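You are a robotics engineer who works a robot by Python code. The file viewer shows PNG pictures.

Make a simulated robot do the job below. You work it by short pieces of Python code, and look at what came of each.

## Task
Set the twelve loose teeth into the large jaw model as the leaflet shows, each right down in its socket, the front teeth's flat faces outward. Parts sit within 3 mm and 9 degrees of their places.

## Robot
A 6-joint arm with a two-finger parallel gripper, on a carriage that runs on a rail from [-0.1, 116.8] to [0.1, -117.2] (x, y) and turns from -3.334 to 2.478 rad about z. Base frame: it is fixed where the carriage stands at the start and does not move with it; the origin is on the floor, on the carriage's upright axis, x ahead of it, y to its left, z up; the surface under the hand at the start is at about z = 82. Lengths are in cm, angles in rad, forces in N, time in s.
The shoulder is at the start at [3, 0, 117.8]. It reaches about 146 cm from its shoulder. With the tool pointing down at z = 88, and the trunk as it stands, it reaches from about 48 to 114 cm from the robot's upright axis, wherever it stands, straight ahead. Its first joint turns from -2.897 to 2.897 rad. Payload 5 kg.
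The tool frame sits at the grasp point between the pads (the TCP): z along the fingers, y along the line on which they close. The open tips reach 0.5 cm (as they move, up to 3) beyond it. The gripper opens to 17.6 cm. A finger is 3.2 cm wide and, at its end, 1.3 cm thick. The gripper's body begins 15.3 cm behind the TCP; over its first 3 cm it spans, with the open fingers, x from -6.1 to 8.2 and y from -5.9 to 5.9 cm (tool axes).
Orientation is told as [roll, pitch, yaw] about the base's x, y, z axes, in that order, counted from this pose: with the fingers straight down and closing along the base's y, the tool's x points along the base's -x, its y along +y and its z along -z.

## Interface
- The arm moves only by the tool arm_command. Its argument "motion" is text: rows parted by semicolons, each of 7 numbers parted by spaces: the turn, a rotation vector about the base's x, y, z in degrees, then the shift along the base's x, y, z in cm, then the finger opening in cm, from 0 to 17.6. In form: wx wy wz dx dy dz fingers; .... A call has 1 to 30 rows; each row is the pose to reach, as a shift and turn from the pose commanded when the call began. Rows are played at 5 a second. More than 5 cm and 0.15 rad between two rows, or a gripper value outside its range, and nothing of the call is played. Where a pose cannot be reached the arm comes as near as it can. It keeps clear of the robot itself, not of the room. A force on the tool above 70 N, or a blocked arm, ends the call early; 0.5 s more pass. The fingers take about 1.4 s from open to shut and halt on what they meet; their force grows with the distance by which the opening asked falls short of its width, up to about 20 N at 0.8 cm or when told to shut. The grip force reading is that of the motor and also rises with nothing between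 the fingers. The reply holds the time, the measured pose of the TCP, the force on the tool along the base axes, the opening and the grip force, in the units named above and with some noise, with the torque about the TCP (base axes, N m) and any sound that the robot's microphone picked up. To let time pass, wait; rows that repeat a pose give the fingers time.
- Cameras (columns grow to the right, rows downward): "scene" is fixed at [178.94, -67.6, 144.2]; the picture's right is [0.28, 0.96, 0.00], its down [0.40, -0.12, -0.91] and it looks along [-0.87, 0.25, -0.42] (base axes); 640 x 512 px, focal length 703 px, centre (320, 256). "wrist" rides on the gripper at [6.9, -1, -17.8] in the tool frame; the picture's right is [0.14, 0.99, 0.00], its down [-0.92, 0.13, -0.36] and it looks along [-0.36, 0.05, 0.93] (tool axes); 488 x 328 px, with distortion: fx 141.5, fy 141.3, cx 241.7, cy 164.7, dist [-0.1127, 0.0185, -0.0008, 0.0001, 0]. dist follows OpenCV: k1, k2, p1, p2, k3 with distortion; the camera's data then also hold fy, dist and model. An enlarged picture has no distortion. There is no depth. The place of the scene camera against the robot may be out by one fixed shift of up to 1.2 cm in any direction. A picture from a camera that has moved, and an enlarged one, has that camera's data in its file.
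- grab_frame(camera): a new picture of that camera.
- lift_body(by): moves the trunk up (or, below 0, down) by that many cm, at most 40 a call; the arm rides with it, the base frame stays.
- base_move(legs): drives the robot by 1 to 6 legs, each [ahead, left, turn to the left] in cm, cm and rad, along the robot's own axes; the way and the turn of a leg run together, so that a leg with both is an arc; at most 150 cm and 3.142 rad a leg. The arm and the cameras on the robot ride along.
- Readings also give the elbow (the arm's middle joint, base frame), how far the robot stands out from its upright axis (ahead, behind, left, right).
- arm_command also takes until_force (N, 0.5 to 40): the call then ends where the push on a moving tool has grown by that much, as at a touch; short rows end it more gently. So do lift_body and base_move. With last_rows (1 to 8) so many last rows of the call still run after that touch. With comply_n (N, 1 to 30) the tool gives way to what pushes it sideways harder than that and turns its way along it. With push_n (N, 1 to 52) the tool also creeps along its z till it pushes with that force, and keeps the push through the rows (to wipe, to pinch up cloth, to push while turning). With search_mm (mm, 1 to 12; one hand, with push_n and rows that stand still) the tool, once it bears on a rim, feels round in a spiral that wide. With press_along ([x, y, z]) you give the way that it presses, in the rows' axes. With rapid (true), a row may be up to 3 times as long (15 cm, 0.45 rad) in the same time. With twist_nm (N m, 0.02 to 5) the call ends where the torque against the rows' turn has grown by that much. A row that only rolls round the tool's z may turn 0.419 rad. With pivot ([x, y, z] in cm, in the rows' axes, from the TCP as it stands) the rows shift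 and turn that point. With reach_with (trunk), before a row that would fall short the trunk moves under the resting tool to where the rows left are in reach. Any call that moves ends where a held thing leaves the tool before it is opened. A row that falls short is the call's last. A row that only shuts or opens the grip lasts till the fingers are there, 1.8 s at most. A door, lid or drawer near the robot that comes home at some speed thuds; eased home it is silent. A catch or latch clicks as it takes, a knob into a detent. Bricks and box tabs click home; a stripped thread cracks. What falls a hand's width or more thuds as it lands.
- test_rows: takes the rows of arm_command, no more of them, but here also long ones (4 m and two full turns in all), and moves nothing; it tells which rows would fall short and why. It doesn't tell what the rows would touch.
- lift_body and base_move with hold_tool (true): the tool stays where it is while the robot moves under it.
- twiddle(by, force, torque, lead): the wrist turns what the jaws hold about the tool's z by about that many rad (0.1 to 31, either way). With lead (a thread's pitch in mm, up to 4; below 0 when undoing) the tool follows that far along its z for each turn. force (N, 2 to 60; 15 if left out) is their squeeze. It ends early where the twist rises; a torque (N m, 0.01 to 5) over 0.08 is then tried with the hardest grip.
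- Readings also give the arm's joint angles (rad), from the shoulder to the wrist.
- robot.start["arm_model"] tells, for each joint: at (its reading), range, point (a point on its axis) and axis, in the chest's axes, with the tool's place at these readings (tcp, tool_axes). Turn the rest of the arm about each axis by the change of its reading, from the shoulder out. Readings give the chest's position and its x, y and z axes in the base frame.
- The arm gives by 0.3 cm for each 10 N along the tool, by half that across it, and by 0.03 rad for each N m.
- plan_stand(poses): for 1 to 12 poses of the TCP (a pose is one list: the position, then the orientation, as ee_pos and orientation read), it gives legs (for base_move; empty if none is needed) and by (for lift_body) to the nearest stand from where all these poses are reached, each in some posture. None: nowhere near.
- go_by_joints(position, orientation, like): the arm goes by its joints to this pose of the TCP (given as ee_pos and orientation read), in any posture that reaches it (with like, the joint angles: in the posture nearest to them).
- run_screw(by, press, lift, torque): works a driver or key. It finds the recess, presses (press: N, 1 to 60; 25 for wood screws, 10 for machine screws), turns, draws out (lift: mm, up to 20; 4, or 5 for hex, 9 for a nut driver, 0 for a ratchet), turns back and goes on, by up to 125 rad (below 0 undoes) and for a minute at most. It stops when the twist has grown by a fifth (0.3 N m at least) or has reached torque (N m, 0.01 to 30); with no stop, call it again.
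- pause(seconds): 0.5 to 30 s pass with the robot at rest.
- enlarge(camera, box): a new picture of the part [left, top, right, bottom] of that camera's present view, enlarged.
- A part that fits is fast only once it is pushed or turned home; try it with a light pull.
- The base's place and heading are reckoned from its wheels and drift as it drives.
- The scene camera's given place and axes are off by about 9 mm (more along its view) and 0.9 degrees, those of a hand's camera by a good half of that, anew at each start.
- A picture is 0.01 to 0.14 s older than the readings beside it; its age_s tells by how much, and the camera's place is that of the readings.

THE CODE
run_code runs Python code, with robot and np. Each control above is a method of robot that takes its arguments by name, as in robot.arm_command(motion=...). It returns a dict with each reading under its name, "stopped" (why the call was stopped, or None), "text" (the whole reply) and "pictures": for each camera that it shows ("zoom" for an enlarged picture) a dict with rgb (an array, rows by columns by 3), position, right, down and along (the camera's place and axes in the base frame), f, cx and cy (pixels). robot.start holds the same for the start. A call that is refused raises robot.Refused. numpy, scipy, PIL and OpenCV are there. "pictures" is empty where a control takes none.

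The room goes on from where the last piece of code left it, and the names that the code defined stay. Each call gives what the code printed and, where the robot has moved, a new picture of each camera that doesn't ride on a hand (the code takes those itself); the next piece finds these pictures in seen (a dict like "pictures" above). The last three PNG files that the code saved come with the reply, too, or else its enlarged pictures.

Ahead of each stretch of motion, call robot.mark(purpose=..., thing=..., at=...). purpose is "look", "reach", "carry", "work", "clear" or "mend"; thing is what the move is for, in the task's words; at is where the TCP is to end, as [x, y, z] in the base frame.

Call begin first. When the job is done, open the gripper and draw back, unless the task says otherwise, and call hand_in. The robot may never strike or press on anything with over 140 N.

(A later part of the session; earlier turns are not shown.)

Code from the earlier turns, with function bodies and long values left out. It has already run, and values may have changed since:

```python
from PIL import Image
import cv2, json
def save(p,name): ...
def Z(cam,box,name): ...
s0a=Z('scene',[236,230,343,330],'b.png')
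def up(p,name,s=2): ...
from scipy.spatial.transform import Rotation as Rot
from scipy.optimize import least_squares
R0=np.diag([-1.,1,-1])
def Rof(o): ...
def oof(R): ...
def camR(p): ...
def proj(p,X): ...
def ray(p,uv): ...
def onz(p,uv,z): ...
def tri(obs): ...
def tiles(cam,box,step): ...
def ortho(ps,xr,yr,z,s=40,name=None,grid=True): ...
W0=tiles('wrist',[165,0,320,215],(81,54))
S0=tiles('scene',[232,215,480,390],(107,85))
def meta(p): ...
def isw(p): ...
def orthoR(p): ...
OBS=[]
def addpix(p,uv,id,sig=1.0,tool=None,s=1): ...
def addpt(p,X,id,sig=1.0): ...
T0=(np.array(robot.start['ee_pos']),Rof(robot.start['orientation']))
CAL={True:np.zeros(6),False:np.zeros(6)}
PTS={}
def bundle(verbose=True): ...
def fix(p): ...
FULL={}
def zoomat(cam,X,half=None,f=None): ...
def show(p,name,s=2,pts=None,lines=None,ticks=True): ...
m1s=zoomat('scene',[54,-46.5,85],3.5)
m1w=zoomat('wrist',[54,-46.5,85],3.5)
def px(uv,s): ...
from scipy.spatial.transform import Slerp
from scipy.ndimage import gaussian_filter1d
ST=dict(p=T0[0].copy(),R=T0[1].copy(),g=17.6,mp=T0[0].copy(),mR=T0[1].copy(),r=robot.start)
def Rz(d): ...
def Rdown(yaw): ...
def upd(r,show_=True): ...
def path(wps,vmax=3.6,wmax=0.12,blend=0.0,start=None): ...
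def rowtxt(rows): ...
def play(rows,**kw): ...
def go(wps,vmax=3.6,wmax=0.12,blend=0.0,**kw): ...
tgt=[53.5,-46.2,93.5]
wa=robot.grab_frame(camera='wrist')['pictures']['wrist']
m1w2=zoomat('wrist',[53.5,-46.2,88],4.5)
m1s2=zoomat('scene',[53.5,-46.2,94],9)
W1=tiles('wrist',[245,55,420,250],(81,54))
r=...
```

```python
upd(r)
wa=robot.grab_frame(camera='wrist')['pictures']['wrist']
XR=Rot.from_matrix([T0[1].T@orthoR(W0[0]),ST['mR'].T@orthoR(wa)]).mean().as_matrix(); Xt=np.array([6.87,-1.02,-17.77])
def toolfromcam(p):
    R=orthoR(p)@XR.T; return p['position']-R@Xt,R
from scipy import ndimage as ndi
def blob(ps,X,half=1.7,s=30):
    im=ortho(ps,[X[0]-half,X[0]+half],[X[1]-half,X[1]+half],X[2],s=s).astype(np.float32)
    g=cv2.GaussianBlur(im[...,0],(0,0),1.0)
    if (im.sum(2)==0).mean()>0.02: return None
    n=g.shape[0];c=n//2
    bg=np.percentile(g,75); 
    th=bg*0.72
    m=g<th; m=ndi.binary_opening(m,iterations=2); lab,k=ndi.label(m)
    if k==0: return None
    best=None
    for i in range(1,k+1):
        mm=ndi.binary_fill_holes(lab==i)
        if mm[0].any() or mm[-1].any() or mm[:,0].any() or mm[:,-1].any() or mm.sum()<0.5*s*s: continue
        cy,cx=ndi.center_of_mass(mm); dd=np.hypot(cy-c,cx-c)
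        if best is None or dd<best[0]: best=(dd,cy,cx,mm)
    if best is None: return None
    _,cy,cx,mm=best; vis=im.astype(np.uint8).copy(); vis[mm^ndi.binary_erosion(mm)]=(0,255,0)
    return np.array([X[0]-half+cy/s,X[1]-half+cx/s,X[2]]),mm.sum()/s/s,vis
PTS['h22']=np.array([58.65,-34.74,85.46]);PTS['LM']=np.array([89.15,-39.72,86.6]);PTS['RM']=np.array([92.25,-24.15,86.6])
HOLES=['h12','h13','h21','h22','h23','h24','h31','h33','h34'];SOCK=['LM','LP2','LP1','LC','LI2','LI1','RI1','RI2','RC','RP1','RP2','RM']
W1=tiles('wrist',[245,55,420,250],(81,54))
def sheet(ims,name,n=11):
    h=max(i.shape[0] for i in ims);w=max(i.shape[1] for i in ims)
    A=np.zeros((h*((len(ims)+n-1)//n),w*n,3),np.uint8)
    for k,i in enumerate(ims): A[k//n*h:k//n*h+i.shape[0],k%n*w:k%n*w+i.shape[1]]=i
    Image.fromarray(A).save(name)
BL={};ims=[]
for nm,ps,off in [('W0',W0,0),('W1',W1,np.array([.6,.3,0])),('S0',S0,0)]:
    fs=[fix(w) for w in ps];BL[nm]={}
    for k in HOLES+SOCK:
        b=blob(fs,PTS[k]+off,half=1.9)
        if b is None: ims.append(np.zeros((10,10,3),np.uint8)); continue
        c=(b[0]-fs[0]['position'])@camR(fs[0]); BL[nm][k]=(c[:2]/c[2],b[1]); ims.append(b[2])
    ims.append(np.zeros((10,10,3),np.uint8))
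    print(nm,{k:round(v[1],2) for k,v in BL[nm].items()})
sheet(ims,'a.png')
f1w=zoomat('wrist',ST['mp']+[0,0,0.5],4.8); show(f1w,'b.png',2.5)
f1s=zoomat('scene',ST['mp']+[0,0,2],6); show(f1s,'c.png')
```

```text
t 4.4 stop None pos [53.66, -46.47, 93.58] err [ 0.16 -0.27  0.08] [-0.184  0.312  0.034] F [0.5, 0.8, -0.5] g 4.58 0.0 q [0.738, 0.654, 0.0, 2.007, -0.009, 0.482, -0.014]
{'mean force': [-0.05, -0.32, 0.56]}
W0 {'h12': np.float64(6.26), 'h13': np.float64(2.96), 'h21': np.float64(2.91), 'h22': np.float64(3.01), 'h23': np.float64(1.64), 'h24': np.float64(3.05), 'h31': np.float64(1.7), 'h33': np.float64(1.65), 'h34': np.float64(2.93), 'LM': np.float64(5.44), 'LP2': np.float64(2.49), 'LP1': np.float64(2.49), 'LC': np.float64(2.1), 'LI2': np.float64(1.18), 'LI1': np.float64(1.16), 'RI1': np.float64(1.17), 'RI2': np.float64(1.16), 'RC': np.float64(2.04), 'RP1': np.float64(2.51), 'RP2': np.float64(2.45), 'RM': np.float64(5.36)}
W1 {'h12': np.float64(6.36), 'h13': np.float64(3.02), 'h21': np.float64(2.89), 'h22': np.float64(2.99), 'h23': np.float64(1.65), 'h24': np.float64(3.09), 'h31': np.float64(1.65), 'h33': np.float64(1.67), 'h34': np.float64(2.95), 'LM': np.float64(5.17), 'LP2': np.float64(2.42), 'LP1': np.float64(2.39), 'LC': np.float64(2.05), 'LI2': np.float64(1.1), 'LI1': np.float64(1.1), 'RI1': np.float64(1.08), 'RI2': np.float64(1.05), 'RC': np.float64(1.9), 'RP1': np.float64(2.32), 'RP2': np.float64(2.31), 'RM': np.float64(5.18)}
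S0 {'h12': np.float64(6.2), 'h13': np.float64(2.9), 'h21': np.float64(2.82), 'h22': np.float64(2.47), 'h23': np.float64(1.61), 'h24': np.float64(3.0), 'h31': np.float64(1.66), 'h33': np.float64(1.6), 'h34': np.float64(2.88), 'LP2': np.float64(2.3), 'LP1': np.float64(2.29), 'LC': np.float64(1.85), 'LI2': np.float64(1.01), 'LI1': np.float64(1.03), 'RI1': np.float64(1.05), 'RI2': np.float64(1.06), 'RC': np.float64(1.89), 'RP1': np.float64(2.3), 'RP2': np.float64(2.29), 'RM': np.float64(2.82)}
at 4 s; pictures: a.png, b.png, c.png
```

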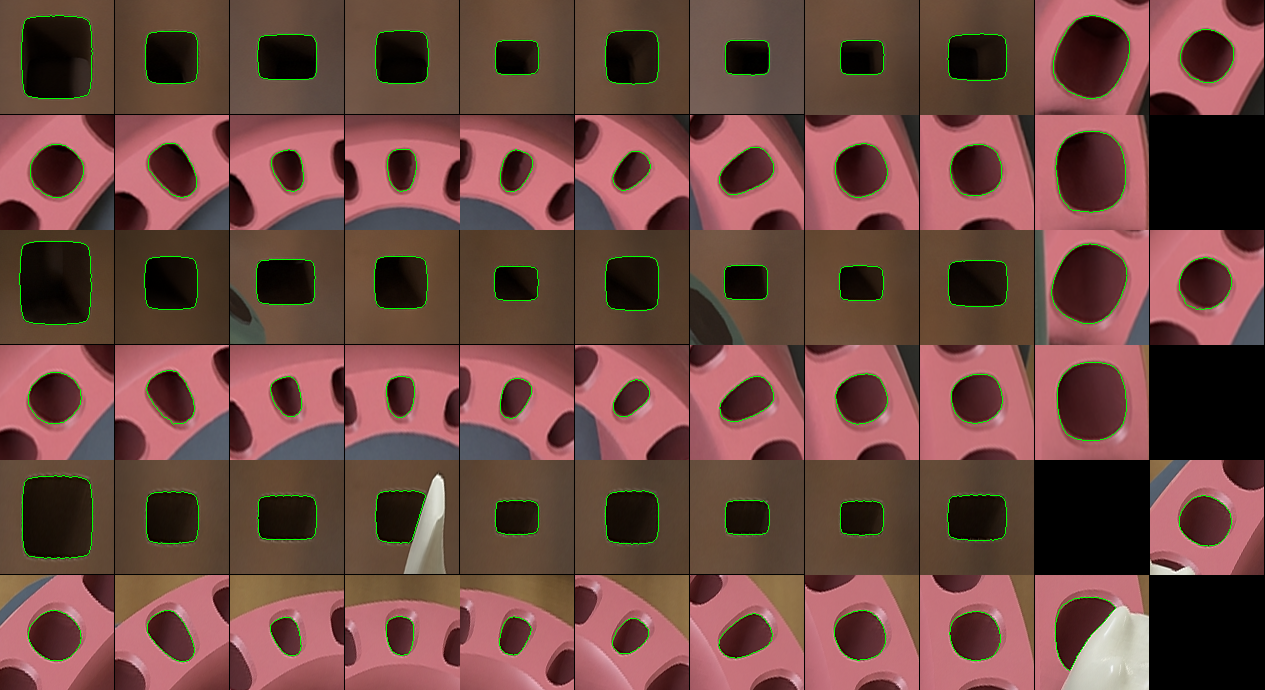

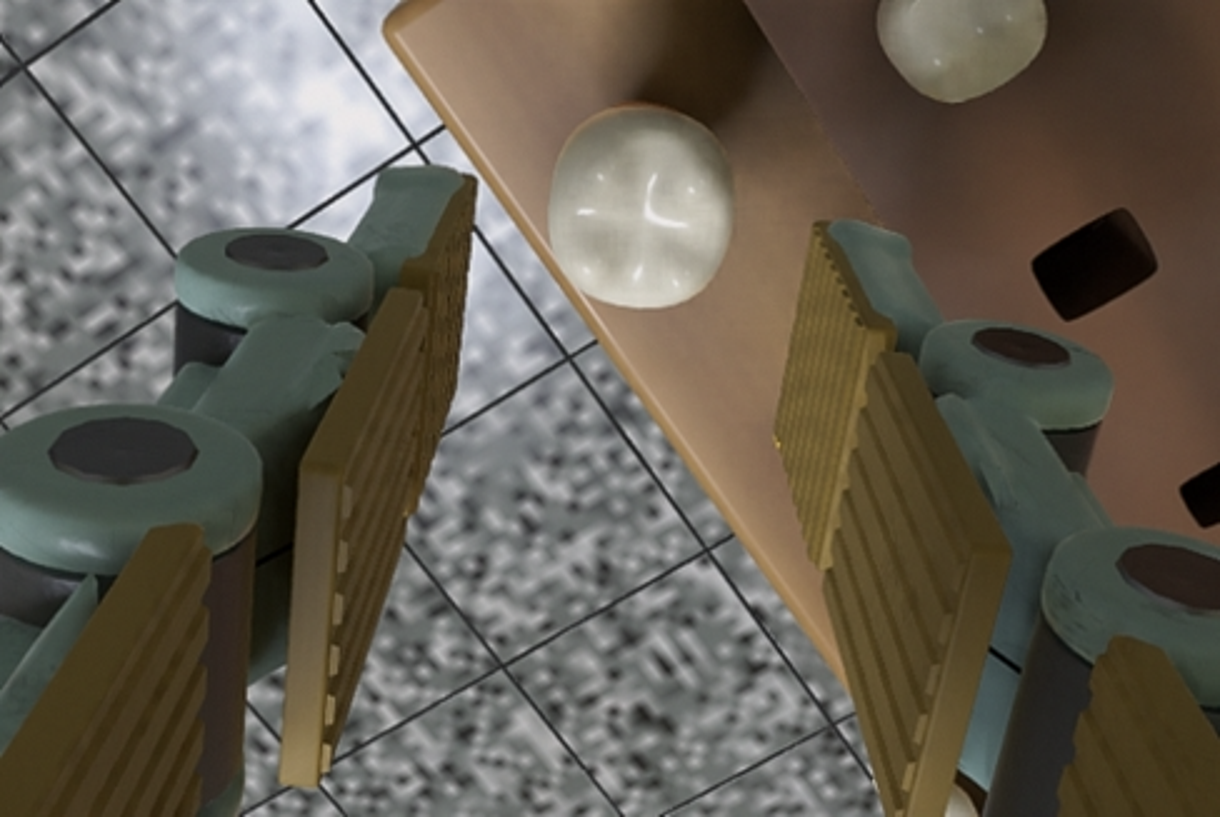

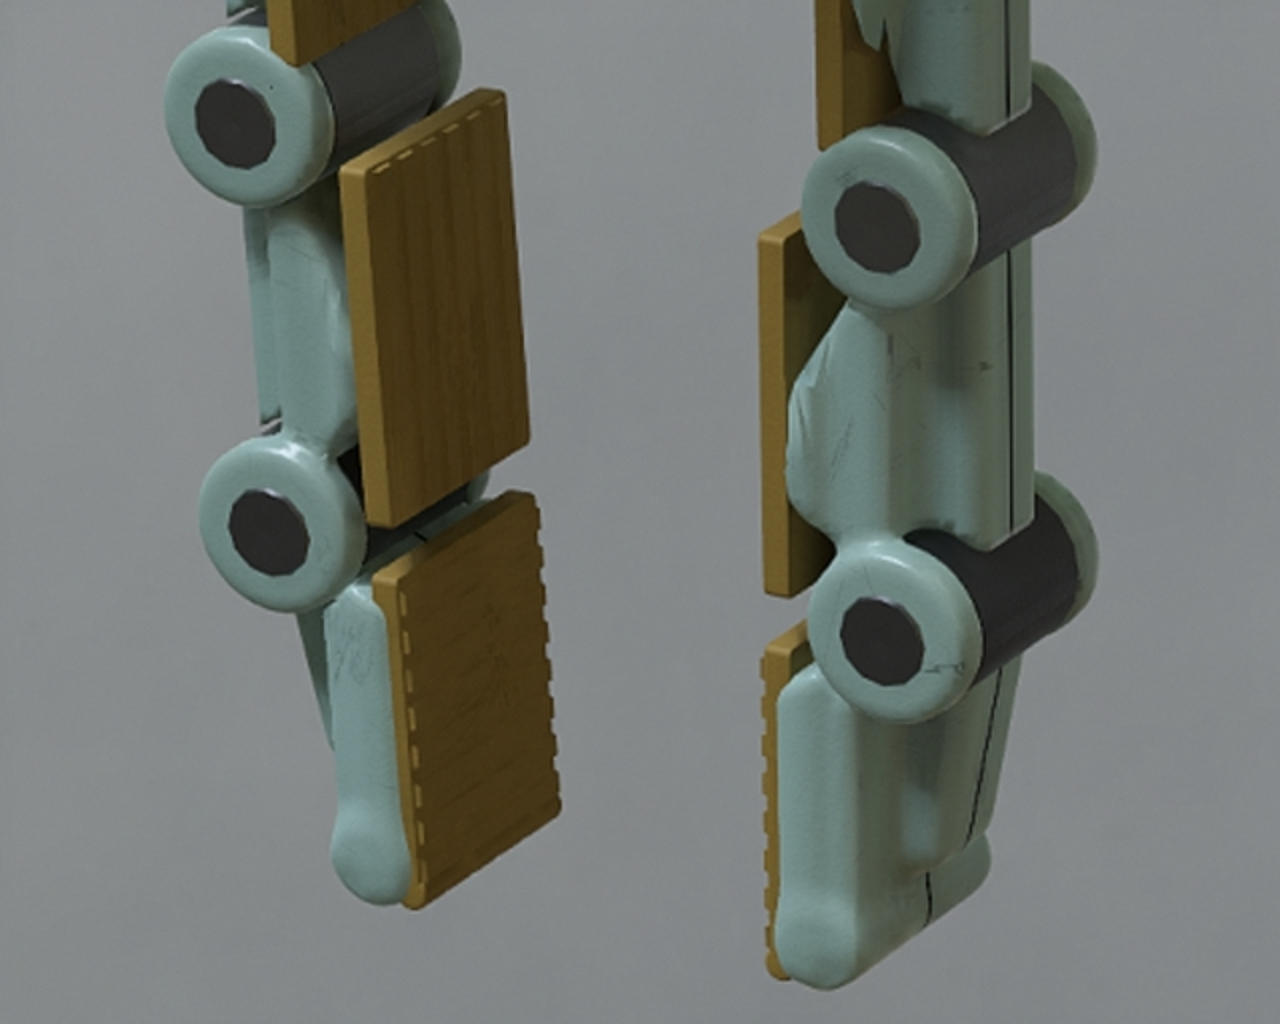

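```python
STN=[dict(ee=T0,cam=toolfromcam(W0[0]),g=17.58),dict(ee=(ST['mp'].copy(),ST['mR'].copy()),cam=toolfromcam(wa),g=4.58)]
O2=[]  # w, station, xy, id, sig ; id str = fixed landmark, tuple = finger feature (name,sx,sy)
def nxy(p,uv,s=1): uv=px(uv,s); return np.array([(uv[0]-p['cx'])/p['f'],(uv[1]-p['cy'])/p['f']])
for o in OBS:
    if o['tool'] is not None: O2.append((o['w'],0,o['xy'],(o['id'][0]+'0',)+o['id'][1:],o['sig']))
    elif o['id'][0]=='c': O2.append((o['w'],0,o['xy'],o['id'],.04))
for k,v in BL['W0'].items(): O2.append((True,0,v[0],k,.015))
for k,v in BL['W1'].items(): O2.append((True,1,v[0],k,.015 if k[0]=='h' else .03))
for k,v in BL['S0'].items():
    if k not in('h22','RM'): O2.append((False,0,v[0],k,.02 if k[0]=='h' else .03))
for uv,id,sg in [((276,252),('capL1',1,-1),.02),((123,451),('capU1',1,-1),.02),((1020,347),('capL1',1,1),.02),((476,179),('tip1',1,-1),.05),((814,224),('tip1',1,1),.05),((775,440),('tip1',-1,1),.05)]: O2.append((True,1,nxy(f1w,uv,2.5),id,sg))
for uv,id,sg in [((235,123),('capU1',-1,-1),.02),((268,532),('capL1',-1,-1),.02),((877,227),('capU1',-1,1),.02),((881,641),('capL1',-1,1),.02),((425,905),('tip1',-1,-1),.05),((561,813),('tip1',1,-1),.05),((767,975),('tip1',-1,1),.06)]: O2.append((False,1,nxy(f1s,uv,2),id,sg))
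SN=robot.start['pictures']['scene'];SNR=orthoR(SN)
for s_ in STN: s_['d']=np.zeros(6)
def stpose(s_,d=None):
    d=s_['d'] if d is None else d
    return s_['cam'][0]+d[3:],Rot.from_rotvec(d[:3]).as_matrix()@s_['cam'][1]
def bundle2(verbose=True):
    ids=sorted({o[3] if isinstance(o[3],str) else o[3][0] for o in O2})
    x0=np.concatenate([CAL[True],CAL[False]]+[PTS.get(k,np.array([1.7,3,0.])) for k in ids]+[s_['d'] for s_ in STN])
    ix={k:12+3*i for i,k in enumerate(ids)};n0=12+3*len(ids)
    W_=np.array([o[0] for o in O2]);SI=np.array([o[1] for o in O2]);XY=np.array([o[2] for o in O2]);SG=np.array([o[4] for o in O2])
    FI=np.array([not isinstance(o[3],str) for o in O2]);PI=np.array([ids.index(o[3][0] if f else o[3]) for o,f in zip(O2,FI)]);SS=np.array([[o[3][1],o[3][2],1] if f else [1,1,1] for o,f in zip(O2,FI)])
    def res(x):
        out=[x[0:3]/np.radians(.35),x[3:6]/.35,x[6:9]/np.radians(.6),x[9:12]/.9]
        TP=[];TR=[]
        for i,s_ in enumerate(STN):
            d=x[n0+6*i:n0+6*i+6];p,R=stpose(s_,d);TP.append(p);TR.append(R)
            out+=[d[:3]/.002,d[3:]/.07,(p-s_['ee'][0])/.1,Rot.from_matrix(R@s_['ee'][1].T).as_rotvec()/.003]
        TP=np.array(TP)[SI];TR=np.array(TR)[SI]
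        X=x[12:n0].reshape(-1,3)[PI]*SS; X=np.where(FI[:,None],TP+np.einsum('nij,nj->ni',TR,X),X)
        cw=((np.einsum('nji,nj->ni',TR,X-TP)-Xt)@XR-x[3:6])@Rot.from_rotvec(x[0:3]).as_matrix()
        cs=((X-SN['position'])@SNR-x[9:12])@Rot.from_rotvec(x[6:9]).as_matrix()
        c=np.where(W_[:,None],cw,cs); out.append(((c[:,:2]-XY*c[:,2:])/SG[:,None]).ravel())
        zs=np.array([x[ix[k]+2] for k in HOLES]);out.append((zs-zs.mean())/.01)
        zs=np.array([x[ix[k]+2] for k in SOCK]);out.append((zs-zs.mean())/.015)
        return np.concatenate(out)
    s=least_squares(res,x0,loss='soft_l1',f_scale=2,x_scale='jac');x=s.x;CAL[True]=x[:6];CAL[False]=x[6:12]
    cov=np.sqrt(np.diag(np.linalg.pinv(s.jac.T@s.jac)))
    for k in ids: PTS[k]=x[ix[k]:ix[k]+3]
    for i,s_ in enumerate(STN): s_['d']=x[n0+6*i:n0+6*i+6]
    print('rms',np.sqrt(np.mean(s.fun**2)),'max',np.abs(s.fun).max(),'wrist',np.degrees(x[:3]),x[3:6],'scene',np.degrees(x[6:9]),x[9:12])
    for s_ in STN: print(' stn',np.degrees(s_['d'][:3]),s_['d'][3:],'ee-true',s_['ee'][0]-stpose(s_)[0])
    if verbose:
        for k in ids: print(k,PTS[k],cov[ix[k]:ix[k]+3])
    return s
s=bundle2()
```

```text
rms 0.3744655460427112 max 2.5002681232804402 wrist [-0.099 -0.001  0.079] [-0.011 -0.347 -0.248] scene [-0.106 -0.532  0.147] [-0.802  0.164  2.25 ]
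 stn [ 0.057 -0.049  0.016] [0.01  0.074 0.001] ee-true [-0.059  0.12   0.036]
 stn [-0.04   0.012 -0.005] [-0.017 -0.043  0.049] ee-true [ 0.027 -0.06   0.053]
LC [ 83.116 -35.227  87.101] [0.078 0.061 0.374]
LI1 [ 81.758 -31.381  87.1  ] [0.075 0.065 0.374]
LI2 [ 82.106 -33.311  87.101] [0.075 0.062 0.374]
LM [ 89.159 -39.858  87.098] [0.097 0.065 0.374]
LP1 [ 84.72  -36.957  87.099] [0.082 0.061 0.374]
LP2 [ 86.579 -38.41   87.1  ] [0.088 0.062 0.374]
RC [ 84.854 -26.412  87.1  ] [0.084 0.076 0.374]
RI1 [ 82.135 -29.458  87.1  ] [0.076 0.068 0.374]
RI2 [ 83.19  -27.803  87.1  ] [0.079 0.072 0.374]
RM [ 92.222 -24.414  87.098] [0.109 0.087 0.374]
RP1 [ 87.01  -25.423  87.1  ] [0.091 0.08  0.374]
RP2 [ 89.282 -24.782  87.1  ] [0.098 0.083 0.374]
c1 [ 50.896 -42.946  86.058] [0.079 0.06  0.38 ]
c2 [ 50.904 -21.379  86.067] [0.088 0.088 0.382]
c3 [ 66.86  -21.367  86.072] [0.066 0.086 0.379]
c4 [ 66.904 -42.936  86.072] [0.06  0.057 0.378]
capL0 [ 1.727 10.609 -4.652] [0.03  0.04  0.363]
capL1 [ 1.736  4.082 -2.147] [0.024 0.018 0.365]
capU0 [ 1.711 10.734 -9.639] [0.038 0.042 0.361]
capU1 [ 1.721  4.214 -7.15 ] [0.032 0.019 0.363]
h12 [ 53.68  -34.886  86.074] [0.059 0.054 0.375]
h13 [ 53.673 -29.485  86.074] [0.061 0.062 0.376]
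h21 [ 58.893 -40.272  86.075] [0.05  0.049 0.375]
h22 [ 58.886 -34.875  86.073] [0.051 0.053 0.375]
h23 [ 58.879 -29.478  86.075] [0.053 0.061 0.375]
h24 [ 58.872 -24.06   86.074] [0.056 0.072 0.375]
h31 [ 64.089 -40.26   86.073] [0.047 0.049 0.375]
h33 [ 64.082 -29.47   86.074] [0.05  0.061 0.375]
h34 [ 64.079 -24.059  86.074] [0.053 0.072 0.375]
tip0 [ 1.59   8.854 -0.164] [0.031 0.04  0.366]
tip1 [1.593 2.322 2.319] [0.032 0.024 0.369]
top0 [ 1.549  8.98  -4.254] [0.035 0.044 0.365]
at 4 s; pictures: none, as the robot has not moved
```

```python
import inspect
def bundle2(verbose=True):
    ids=sorted({o[3] if isinstance(o[3],str) else o[3][0] for o in O2})
    x0=np.concatenate([CAL[True],CAL[False]]+[PTS.get(k,np.array([1.7,3,0.])) for k in ids]+[s_['d'] for s_ in STN])
    ix={k:12+3*i for i,k in enumerate(ids)};n0=12+3*len(ids)
    W_=np.array([o[0] for o in O2]);SI=np.array([o[1] for o in O2]);XY=np.array([o[2] for o in O2]);SG=np.array([o[4] for o in O2])
    FI=np.array([not isinstance(o[3],str) for o in O2]);PI=np.array([ids.index(o[3][0] if f else o[3]) for o,f in zip(O2,FI)]);SS=np.array([[o[3][1],o[3][2],1] if f else [1,1,1] for o,f in zip(O2,FI)])
    def res(x):
        out=[x[0:3]/np.radians(.35),x[3:6]/.35,x[6:9]/np.radians(.6),x[9:12]/[.9,.9,2],[(x[ix['tip0']+2]-.42)/.08]]
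        TP=[];TR=[]
        for i,s_ in enumerate(STN):
            d=x[n0+6*i:n0+6*i+6];p,R=stpose(s_,d);TP.append(p);TR.append(R)
            out+=[d[:3]/.002,d[3:]/.07,(p-s_['ee'][0])/.1,Rot.from_matrix(R@s_['ee'][1].T).as_rotvec()/.003]
        TP=np.array(TP)[SI];TR=np.array(TR)[SI]
        X=x[12:n0].reshape(-1,3)[PI]*SS; X=np.where(FI[:,None],TP+np.einsum('nij,nj->ni',TR,X),X)
        cw=((np.einsum('nji,nj->ni',TR,X-TP)-Xt)@XR-x[3:6])@Rot.from_rotvec(x[0:3]).as_matrix()
        cs=((X-SN['position'])@SNR-x[9:12])@Rot.from_rotvec(x[6:9]).as_matrix()
        c=np.where(W_[:,None],cw,cs); out.append(((c[:,:2]-XY*c[:,2:])/SG[:,None]).ravel())
        zs=np.array([x[ix[k]+2] for k in HOLES]);out.append((zs-zs.mean())/.01)
        zs=np.array([x[ix[k]+2] for k in SOCK]);out.append((zs-zs.mean())/.015)
        return np.concatenate(out)
    s=least_squares(res,x0,loss='soft_l1',f_scale=2,x_scale='jac');x=s.x;CAL[True]=x[:6];CAL[False]=x[6:12]
    cov=np.sqrt(np.diag(np.linalg.pinv(s.jac.T@s.jac)))
    for k in ids: PTS[k]=x[ix[k]:ix[k]+3]
    for i,s_ in enumerate(STN): s_['d']=x[n0+6*i:n0+6*i+6]
    print('rms',np.sqrt(np.mean(s.fun**2)),'max',np.abs(s.fun).max(),'wrist',np.degrees(x[:3]),x[3:6],'scene',np.degrees(x[6:9]),x[9:12])
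    for s_ in STN: print(' stn',np.degrees(s_['d'][:3]),s_['d'][3:],'ee-true',s_['ee'][0]-stpose(s_)[0])
    if verbose:
        for k in ids: print(k,PTS[k],cov[ix[k]:ix[k]+3])
    return s
s=bundle2()
def fix(p):
    q=dict(p);w=isw(p);c=CAL[w];R=orthoR(p);pos=np.array(p['position'])
    if w:
        tp,tR=toolfromcam(p)
        for s_ in STN[::-1]:
            if np.linalg.norm(tp-s_['cam'][0])<0.03 and np.abs(tR-s_['cam'][1]).max()<0.002:
                tp,tR=stpose(s_);pos=tp+tR@Xt;R=tR@XR;break
    q['position']=pos+R@c[3:];R=R@Rot.from_rotvec(c[:3]).as_matrix()
    q['right'],q['down'],q['along']=R.T; return q
print(tri([(fix(m1s),px((458,96),1.5)),(fix(m1w),px((470,82),2))]))
print(tri([(fix(m1s),px((357,162),1.5)),(fix(m1w),px((388,192),2))]))
print('tray bottom corner',tri([(fix(s0a),(326,361))]+[(dict(position=PTS['c4']+[0,0,10],right=np.array([0,1.,0]),down=np.array([1.,0,0]),along=np.array([0,0,-1.]),f=1,cx=0,cy=0),(0,0))]))
m1w3=zoomat('wrist',[53.7,-46.2,86],3)
_=ortho([fix(m1w3)],[50.5,57],[-49.5,-43],86.1,s=100,name='a.png')
```

```text
rms 0.3601448844487137 max 2.2765794178879872 wrist [-0.099 -0.001  0.08 ] [-0.01  -0.547  0.279] scene [-0.109 -0.533  0.147] [-0.804  0.653  2.569]
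 stn [ 0.058 -0.049  0.016] [-0.     0.069 -0.001] ee-true [-0.049  0.125  0.038]
 stn [-0.042  0.008 -0.005] [-0.011 -0.038  0.051] ee-true [ 0.021 -0.065  0.05 ]
LC [ 83.1   -35.231  86.558] [0.077 0.061 0.107]
LI1 [ 81.744 -31.387  86.557] [0.074 0.064 0.107]
LI2 [ 82.091 -33.316  86.557] [0.075 0.062 0.107]
LM [ 89.14  -39.858  86.555] [0.096 0.065 0.108]
LP1 [ 84.704 -36.96   86.555] [0.082 0.061 0.107]
LP2 [ 86.562 -38.412  86.556] [0.087 0.062 0.107]
RC [ 84.837 -26.422  86.556] [0.084 0.075 0.107]
RI1 [ 82.12  -29.466  86.556] [0.076 0.068 0.107]
RI2 [ 83.174 -27.812  86.556] [0.079 0.072 0.107]
RM [ 92.201 -24.425  86.555] [0.109 0.086 0.108]
RP1 [ 86.992 -25.434  86.557] [0.09  0.079 0.107]
RP2 [ 89.263 -24.793  86.557] [0.097 0.082 0.108]
c1 [ 50.901 -42.944  85.513] [0.079 0.06  0.122]
c2 [ 50.909 -21.391  85.522] [0.088 0.087 0.126]
c3 [ 66.856 -21.38   85.528] [0.066 0.085 0.118]
c4 [ 66.899 -42.935  85.529] [0.06  0.057 0.116]
capL0 [ 1.726 10.602 -4.098] [0.03  0.04  0.091]
capL1 [ 1.735  4.079 -1.593] [0.024 0.018 0.095]
capU0 [ 1.71  10.727 -9.082] [0.038 0.042 0.094]
capU1 [ 1.719  4.211 -6.593] [0.032 0.019 0.097]
h12 [ 53.684 -34.89   85.53 ] [0.058 0.054 0.107]
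h13 [ 53.677 -29.493  85.53 ] [0.06  0.062 0.107]
h21 [ 58.893 -40.272  85.531] [0.05  0.049 0.107]
h22 [ 58.886 -34.879  85.529] [0.05  0.052 0.107]
h23 [ 58.879 -29.486  85.53 ] [0.053 0.06  0.107]
h24 [ 58.872 -24.071  85.529] [0.056 0.072 0.107]
h31 [ 64.086 -40.26   85.529] [0.047 0.049 0.107]
h33 [ 64.079 -29.477  85.529] [0.05  0.06  0.107]
h34 [ 64.076 -24.07   85.529] [0.053 0.072 0.107]
tip0 [1.59  8.85  0.393] [0.031 0.04  0.08 ]
tip1 [1.592 2.321 2.869] [0.032 0.024 0.099]
top0 [ 1.548  8.974 -3.7  ] [0.035 0.044 0.095]
(array([ 52.43 , -46.251,  87.074]), [np.float64(0.03503045667633063), np.float64(0.03503045667633384)])
(array([ 53.73 , -47.412,  87.108]), [np.float64(0.015605452851647151), np.float64(0.015605452851648712)])
tray bottom corner (array([ 66.898, -42.941,  82.079]), [np.float64(0.006477484944095656), np.float64(0.006477484944080605)])
at 4 s; pictures: a.png
```

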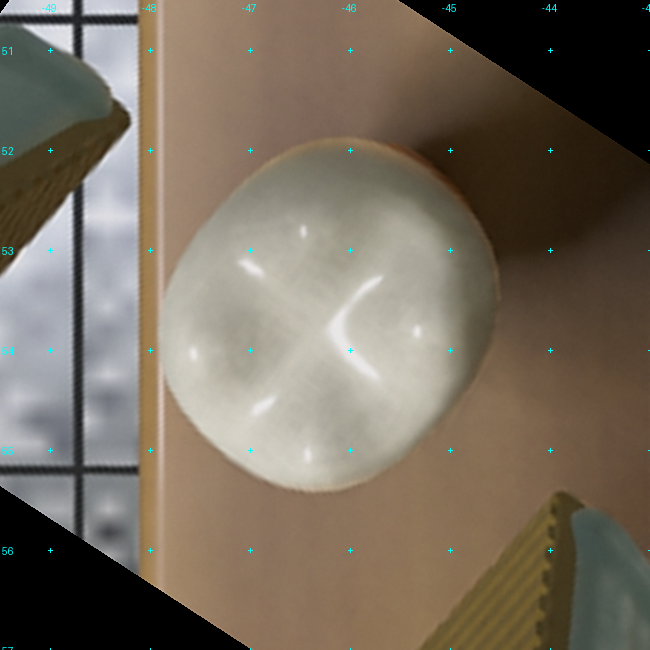

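```python
AREA={k:v[1] for k,v in BL['W0'].items()}
FILLED=set()
def locate(add=True,verbose=True,name=None):
    pw=robot.grab_frame(camera='wrist')['pictures']['wrist'];FULL['wrist']=pw
    s_=dict(ee=(ST['mp'].copy(),ST['mR'].copy()),cam=toolfromcam(pw),g=ST['r']['grip_width'],d=np.zeros(6))
    q=fix(pw);obs=[];ims=[]
    for k in HOLES+SOCK:
        if k in FILLED: continue
        X=PTS[k];c=(X-q['position'])@camR(q);d=X-q['position']
        if c[2]<5 or np.hypot(c[0],c[1])/c[2]>1.7 or -d[2]/np.linalg.norm(d)<0.3: continue
        uv=proj(q,X+np.array([[a,b,0] for a in(-2.1,2.1) for b in(-2.1,2.1)]))
        lo,hi=uv.min(0)-1,uv.max(0)+1
        if lo[0]<0 or lo[1]<0 or hi[0]>488 or hi[1]>328: continue
        try: z=robot.enlarge(camera='wrist',box=[int(lo[0]),int(lo[1]),int(np.ceil(hi[0])),int(np.ceil(hi[1]))])['pictures']['zoom']
        except robot.Refused as e: continue
        fz=fix(z);b=blob([fz],X,half=1.9)
        if b is None or not(0.87<b[1]/AREA[k]<1.1) or np.linalg.norm(b[0]-X)>0.8: continue
        c=(b[0]-fz['position'])@camR(fz);obs.append((k,c[:2]/c[2],.015 if k[0]=='h' else .025));ims.append(b[2])
    if name and ims: sheet(ims,name)
    def res(d):
        p,R=stpose(s_,d);out=[d[:3]/.002,d[3:]/.07,(p-s_['ee'][0])/.1,Rot.from_matrix(R@s_['ee'][1].T).as_rotvec()/.003]
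        for k,xy,sg in obs:
            c=(((PTS[k]-p)@R-Xt)@XR-CAL[True][3:])@Rot.from_rotvec(CAL[True][:3]).as_matrix();out.append((c[:2]-xy*c[2])/sg)
        return np.concatenate(out)
    s=least_squares(res,np.zeros(6),loss='soft_l1',f_scale=1.5);s_['d']=s.x;STN.append(s_)
    rr=np.abs(s.fun[12:]).reshape(-1,2).max(1) if obs else np.zeros(0)
    if add:
        for (k,xy,sg),e in zip(obs,rr):
            if e<4: O2.append((True,len(STN)-1,xy,k,sg))
    p,R=stpose(s_);ST['tp'],ST['tR']=p,R
    if verbose: print('located n',len(obs),'maxres %.1f'%(rr.max() if obs else 0),'true',p,'true-cmd',p-ST['p'],np.degrees(Rot.from_matrix(R@ST['R'].T).as_rotvec()),'true-cam',s.x[3:],'true-ee',p-ST['mp'])
    return p,R
def settle(s=0.5):
    r=robot.pause(seconds=s);upd(r);return r
ST['p']=stpose(STN[1])[0].copy()
tgt=[53.72,-46.24,88.42]
robot.mark(purpose='reach',thing='molar standing on the table',at=tgt)
r=go([(np.array(tgt)+[0,0,3],Rdown(-41.5),4.0),(tgt,None,4.0)],vmax=1.5,until_force=6)
locate()
a=zoomat('wrist',[53.7,-46.2,86],3.5);show(a,'a.png')
a=zoomat('scene',[53.7,-46.2,86],4.5);show(a,'b.png',1.5)
```

```text
t 6.8 stop None pos [53.86, -46.21, 88.39] err [ 0.14  0.03 -0.03] [-0.152 -0.172 -0.039] F [0.2, -1.0, 2.3] g 3.97 0.1 q [0.738, 0.723, 0.0, 2.025, 0.0, 0.391, -0.014]
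{"joints allow a turn about the tool's z of": [2.967, -2.967]}
located n 18 maxres 1.0 true [ 53.68  -46.222  88.496] true-cmd [-0.04   0.018  0.076] [-0.127 -0.047  0.001] true-cam [-0.112  0.042 -0.063] true-ee [-0.18  -0.012  0.106]
at 7 s; pictures: scene, a.png, b.png
```

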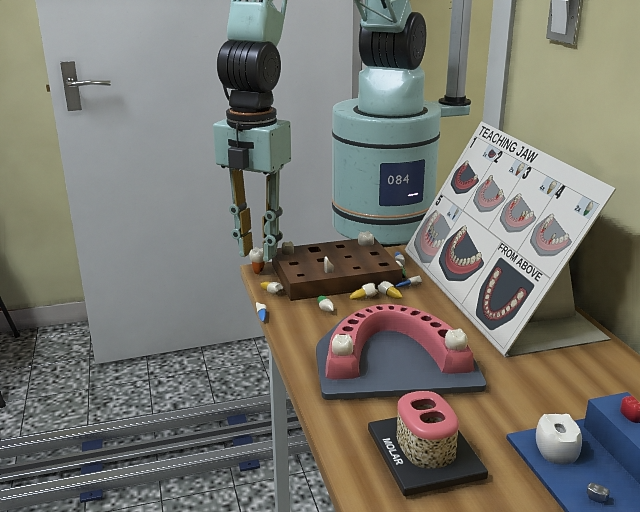

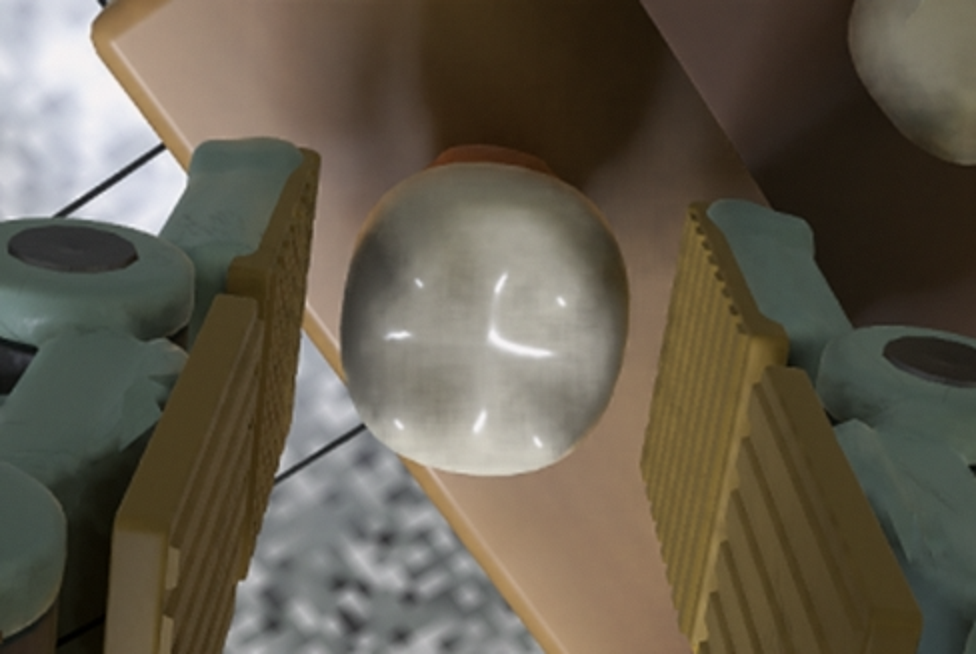

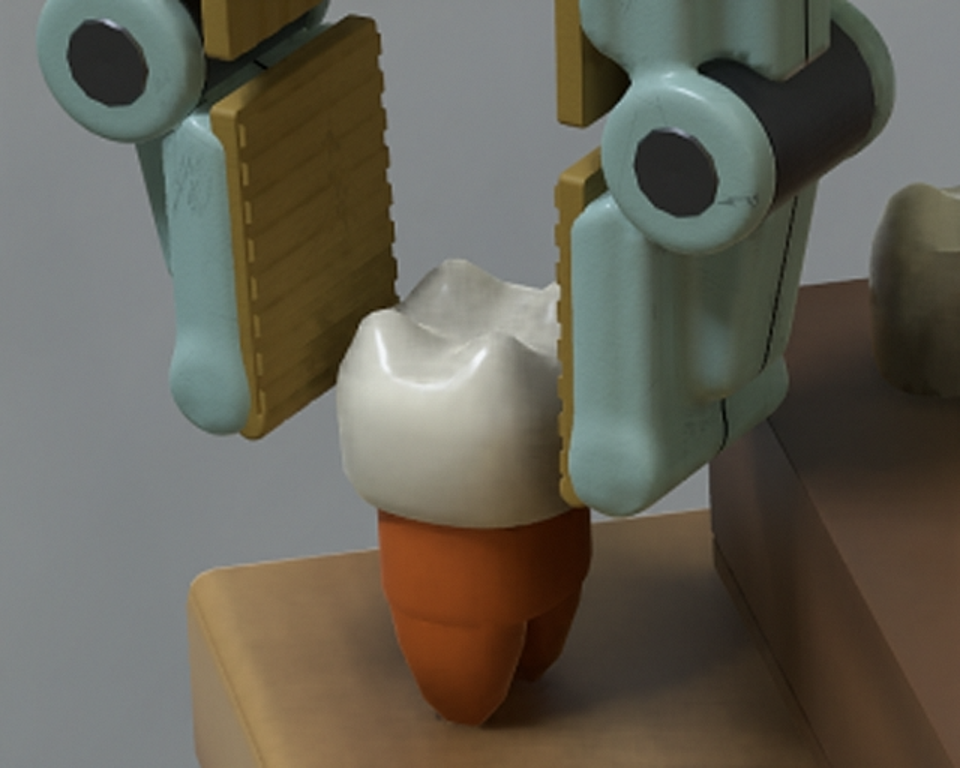

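```python
def grip(g,n=1): return play([(ST['p'],ST['R'],g)]*n)
r=grip(0)
a=zoomat('wrist',[53.7,-46.2,86],3.5);show(a,'a.png',1.5)
a=zoomat('scene',[53.7,-46.2,88],7);show(a,'b.png',1.5)
fs=[fix(w) for w in W0]
C=np.array([PTS[k][:2] for k in SOCK])
# jaw frame
dv=(C[::-1]-C)[:6]; ang=np.arctan2(dv[:,0].sum(),dv[:,1].sum()); ey=np.array([np.sin(ang),np.cos(ang)]); ex=np.array([ey[1],-ey[0]]); o=C.mean(0)
loc=np.stack([(C-o)@ex,(C-o)@ey],1); print(np.degrees(ang));print(loc)
A=np.stack([np.ones(12),loc[:,1]**2,loc[:,1]**4,loc[:,1]**6],1);co=np.linalg.lstsq(A,loc[:,0],rcond=None)[0];print(co,A@co-loc[:,0])
for k,l in zip(SOCK,loc):
    sl=2*co[1]*l[1]+4*co[2]*l[1]**3+6*co[3]*l[1]**5; n=-ex+sl*ey; 
    X=PTS[k];s=60;im=ortho(fs,[X[0]-1.7,X[0]+1.7],[X[1]-1.7,X[1]+1.7],X[2],s=s)[...,0].astype(float)
    m=cv2.GaussianBlur(im,(0,0),1.5)<np.percentile(im,75)*.72;lab,_=ndi.label(m);m=lab==lab[102,102]
    yy,xx=np.nonzero(m);z=(yy-yy.mean())+1j*(xx-xx.mean())
    n/=np.linalg.norm(n);zz=z/(n[0]+1j*n[1])/s
    print(k,'normal',round(np.degrees(np.arctan2(n[1],n[0]))%360,1),'2nd',round(np.degrees(np.angle((z**2).sum()))/2%90,1),'4th',round(np.degrees(np.angle(-(z**4).sum()))/4%90,1),'ext',zz.real.min().round(2),zz.real.max().round(2),np.ptp(zz.imag).round(2))
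```

```text
t 7.4 stop None pos [53.74, -46.24, 88.65] err [0.02 0.   0.23] [-0.109 -0.21  -0.039] F [-0.2, -0.2, 1.0] g 3.09 19.4 q [0.738, 0.724, 0.0, 2.025, 0.003, 0.391, -0.017]
{'mean force': [0.04, -0.17, 2.45], "joints allow a turn about the tool's z of": [2.967, -2.967]}
11.197062596761358
[[ 5.272 -7.858]
 [ 2.462 -6.939]
 [ 0.358 -5.876]
 [-1.551 -4.491]
 [-2.913 -2.809]
 [-3.628 -0.984]
 [-3.632  0.973]
 [-2.919  2.801]
 [-1.558  4.487]
 [ 0.364  5.875]
 [ 2.467  6.945]
 [ 5.278  7.876]]
[-3.74   0.105 -0.     0.   ] [-0.04   0.03  -0.04   0.017  0.008 -0.009 -0.008  0.01   0.019 -0.047  0.039  0.021]
LM normal 243.1 2nd 63.9 4th 63.4 ext -1.16 1.16 2.74
LP2 normal 236.8 2nd 35.9 4th 55.7 ext -0.86 0.85 1.75
LP1 normal 228.0 2nd 30.6 4th 50.8 ext -0.86 0.86 1.77
LC normal 215.4 2nd 35.7 4th 81.8 ext -1.0 0.9 1.31
LI2 normal 199.8 2nd 18.8 4th 62.0 ext -0.75 0.66 1.01
LI1 normal 180.5 2nd 89.4 4th 43.9 ext -0.74 0.66 0.97
RI1 normal 157.2 2nd 66.8 4th 22.8 ext -0.76 0.67 0.99
RI2 normal 137.9 2nd 48.3 4th 5.0 ext -0.74 0.71 0.96
RC normal 122.3 2nd 33.1 4th 79.7 ext -0.99 0.91 1.26
RP1 normal 109.6 2nd 79.2 4th 22.6 ext -0.86 0.86 1.74
RP2 normal 100.7 2nd 52.4 4th 10.7 ext -0.86 0.86 1.72
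RM normal 94.4 2nd 1.0 4th 6.2 ext -1.16 1.17 2.7
at 7 s; pictures: scene, a.png, b.png
```

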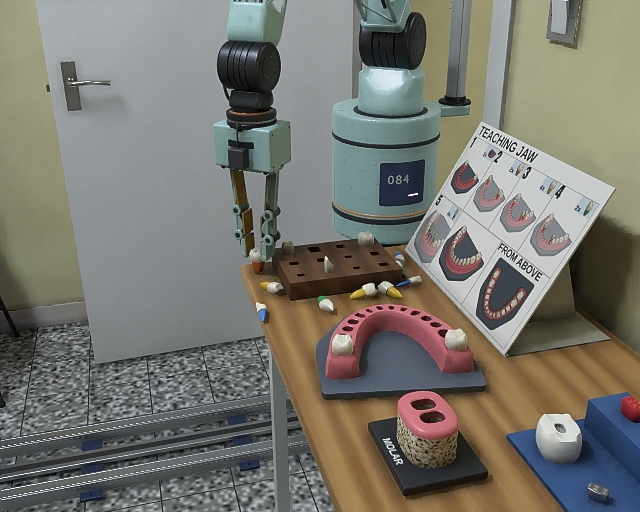

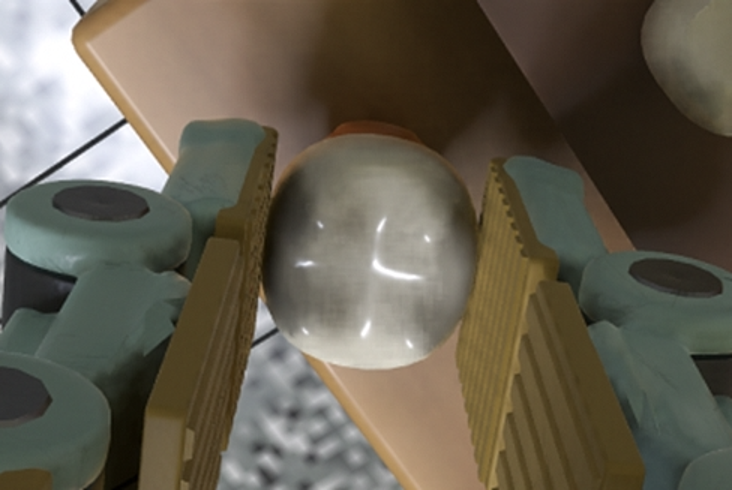

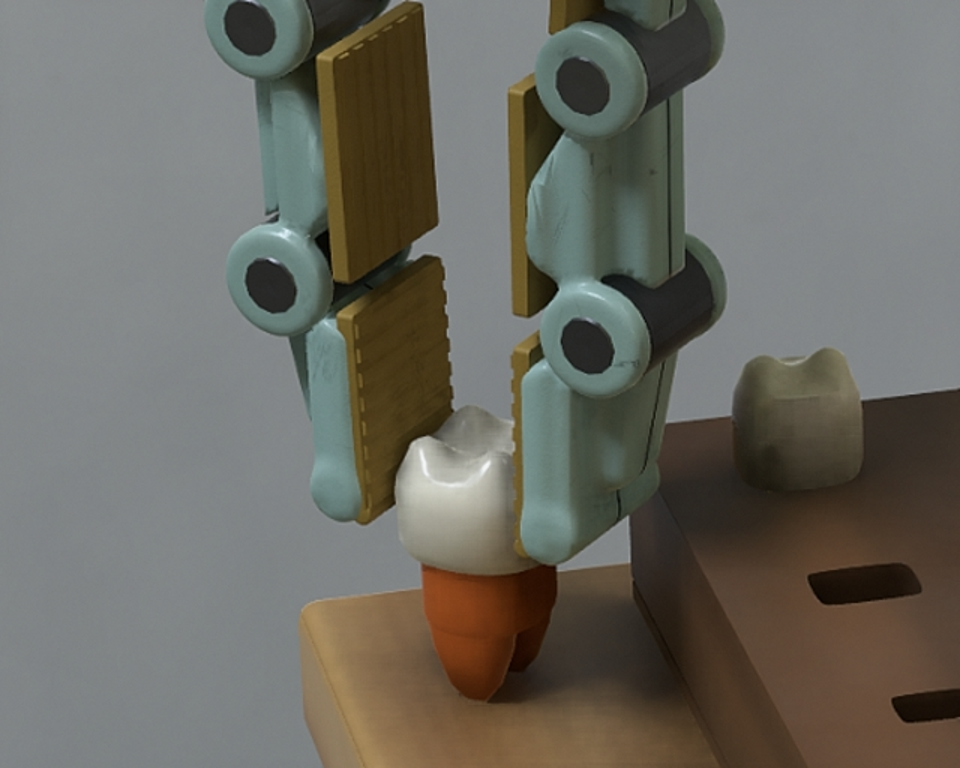

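```python
NRM=dict(zip(SOCK,168.8+np.array([75,67.7,59.2,46.3,30.3,11.3,-11.3,-30.3,-46.3,-59.2,-67.7,-75])))
tgt=np.r_[PTS['LM'][:2],94.0]
robot.mark(purpose='carry',thing='molar',at=list(np.r_[PTS['LM'][:2],90.3]))
r=go([(ST['p']+[0,0,8.5],None,0),(tgt+[-0.5,0,3],Rdown(-26.2),0),(tgt,None,0)],blend=0.5)
settle();locate()
hw=zoomat('wrist',tgt-[0,0,5],3.5);show(hw,'a.png',2)
hs=zoomat('scene',tgt-[0,0,5],4.5);show(hs,'b.png',1.5,lines=[[PTS['LM'],PTS['LM']+[0,0,7]]])
```

```text
t 11.1 stop None pos [89.26, -39.8, 93.85] err [ 0.12   0.058 -0.15 ] [-0.205 -0.027  0.302] F [0.0, 0.2, 0.6] g 3.09 19.0 q [0.431, 0.939, 0.0, 1.292, -0.005, 0.909, 0.026]
{"joints allow a turn about the tool's z of": [2.967, -2.967]}
t 11.6 stop None pos [89.23, -39.8, 93.82] err [ 0.09   0.058 -0.18 ] [-0.257  0.126  0.245] F [0.0, 0.1, 0.8] g 3.09 19.4 q [0.429, 0.939, 0.0, 1.292, -0.005, 0.911, 0.026]
{'mean force': [-0.51, 0.03, 0.13]}
located n 10 maxres 0.6 true [ 89.129 -39.777  93.858] true-cmd [-0.011  0.082 -0.142] [-0.253  0.089  0.164] true-cam [-0.207  0.    -0.077] true-ee [-0.101  0.023  0.038]
at 12 s; pictures: scene, a.png, b.png
```

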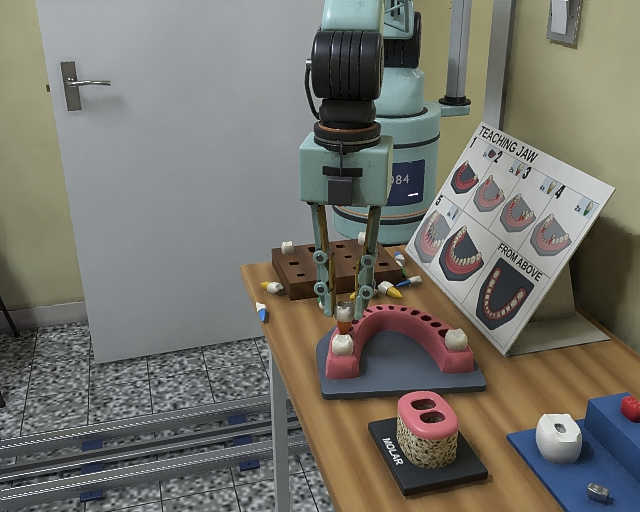

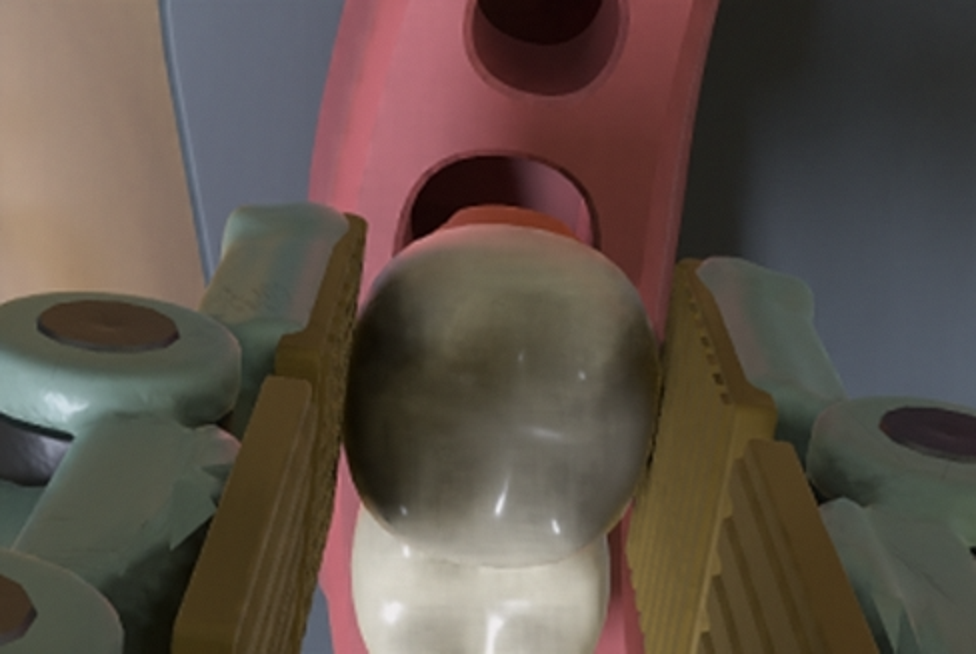

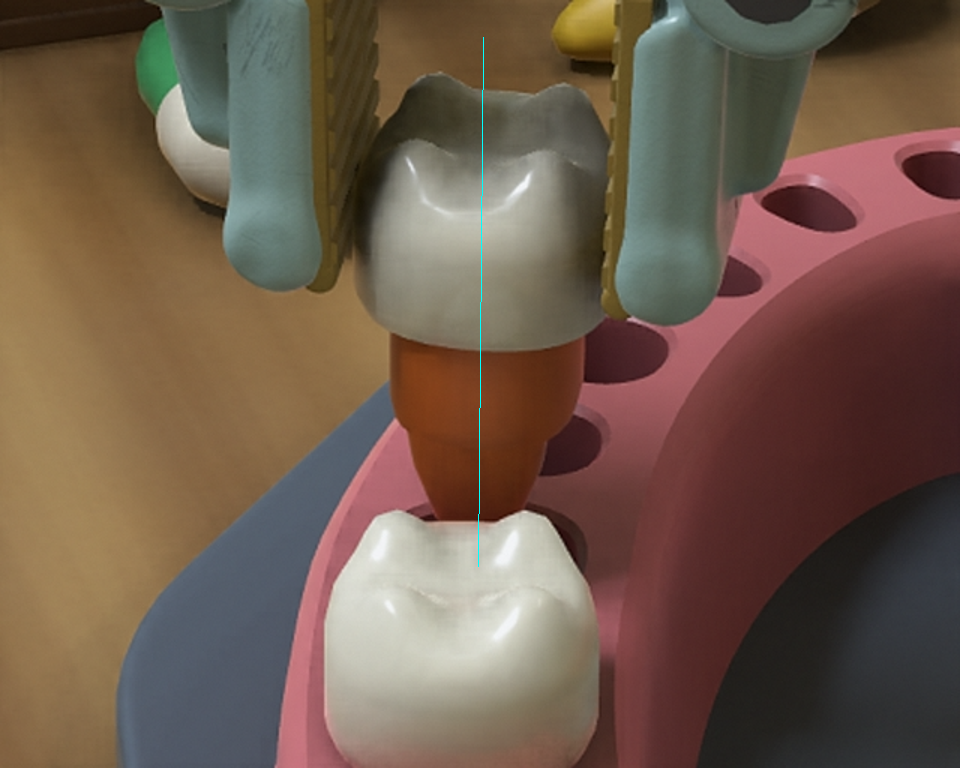

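```python
ST['p']=ST['tp'].copy()
robot.mark(purpose='work',thing='molar',at=list(np.r_[PTS['LM'][:2],90.2]))
r=go([(np.r_[PTS['LM'][:2],93],None,0),(np.r_[PTS['LM'][:2],89.9],None,0)],vmax=0.5,until_force=10)
print(r['text'])
settle();locate()
hw=zoomat('wrist',PTS['LM']+[0,0,1],3.5);show(hw,'a.png',2)
hs=zoomat('scene',PTS['LM']+[0,0,1],4.5);show(hs,'b.png',1.5,lines=[[PTS['LM'],PTS['LM']+[0,0,7]]])
```

```text
t 13.8 stop None pos [89.28, -39.86, 90.31] err [ 0.14  -0.002  0.41 ] [-0.154  0.076  0.245] F [0.5, -0.2, 5.1] g 3.09 20.0 q [0.431, 0.974, 0.0, 1.3, -0.005, 0.867, 0.026]
{"joints allow a turn about the tool's z of": [2.967, -2.967]}
time_s: 13.8
ee_pos: [89.28, -39.86, 90.31]
orientation: [-0.003, 0.0, -0.453]
ft_force: [0.5, -0.2, 5.1]
ft_torque: [0.04, -0.04, 0.03]
grip_width: 3.09
gripper_force: 20.0
joint angles: [0.431, 0.974, 0.0, 1.3, -0.005, 0.867, 0.026]
elbow: [54.13, -23.58, 150.53]
joints allow a turn about the tool's z of: [2.967, -2.967]
trunk travel left (down, up): [-14.5, 20.5]
robot x, y, heading: [0.3, 0.12, -0.003]
stands out: [96.3, 24.7, 139.8, 140.2]
chest position: [-0.06, 0.02, 117.84]
chest axes: [[1.0, 0.0, 0.0], [0.0, 1.0, 0.0], [0.0, 0.0, 1.0]]
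t 14.3 stop None pos [89.27, -39.85, 90.31] err [0.13  0.008 0.41 ] [-0.205 -0.027  0.245] F [1.6, 0.0, 4.9] g 3.09 19.6 q [0.431, 0.974, 0.0, 1.302, -0.005, 0.864, 0.026]
{'mean force': [0.93, -0.06, 4.67]}
located n 10 maxres 1.6 true [ 89.096 -39.849  90.213] true-cmd [-0.044  0.009  0.313] [-0.298  0.002  0.152] true-cam [-0.089 -0.021 -0.059] true-ee [-0.174  0.001 -0.097]
at 14 s; pictures: scene, a.png, b.png
```

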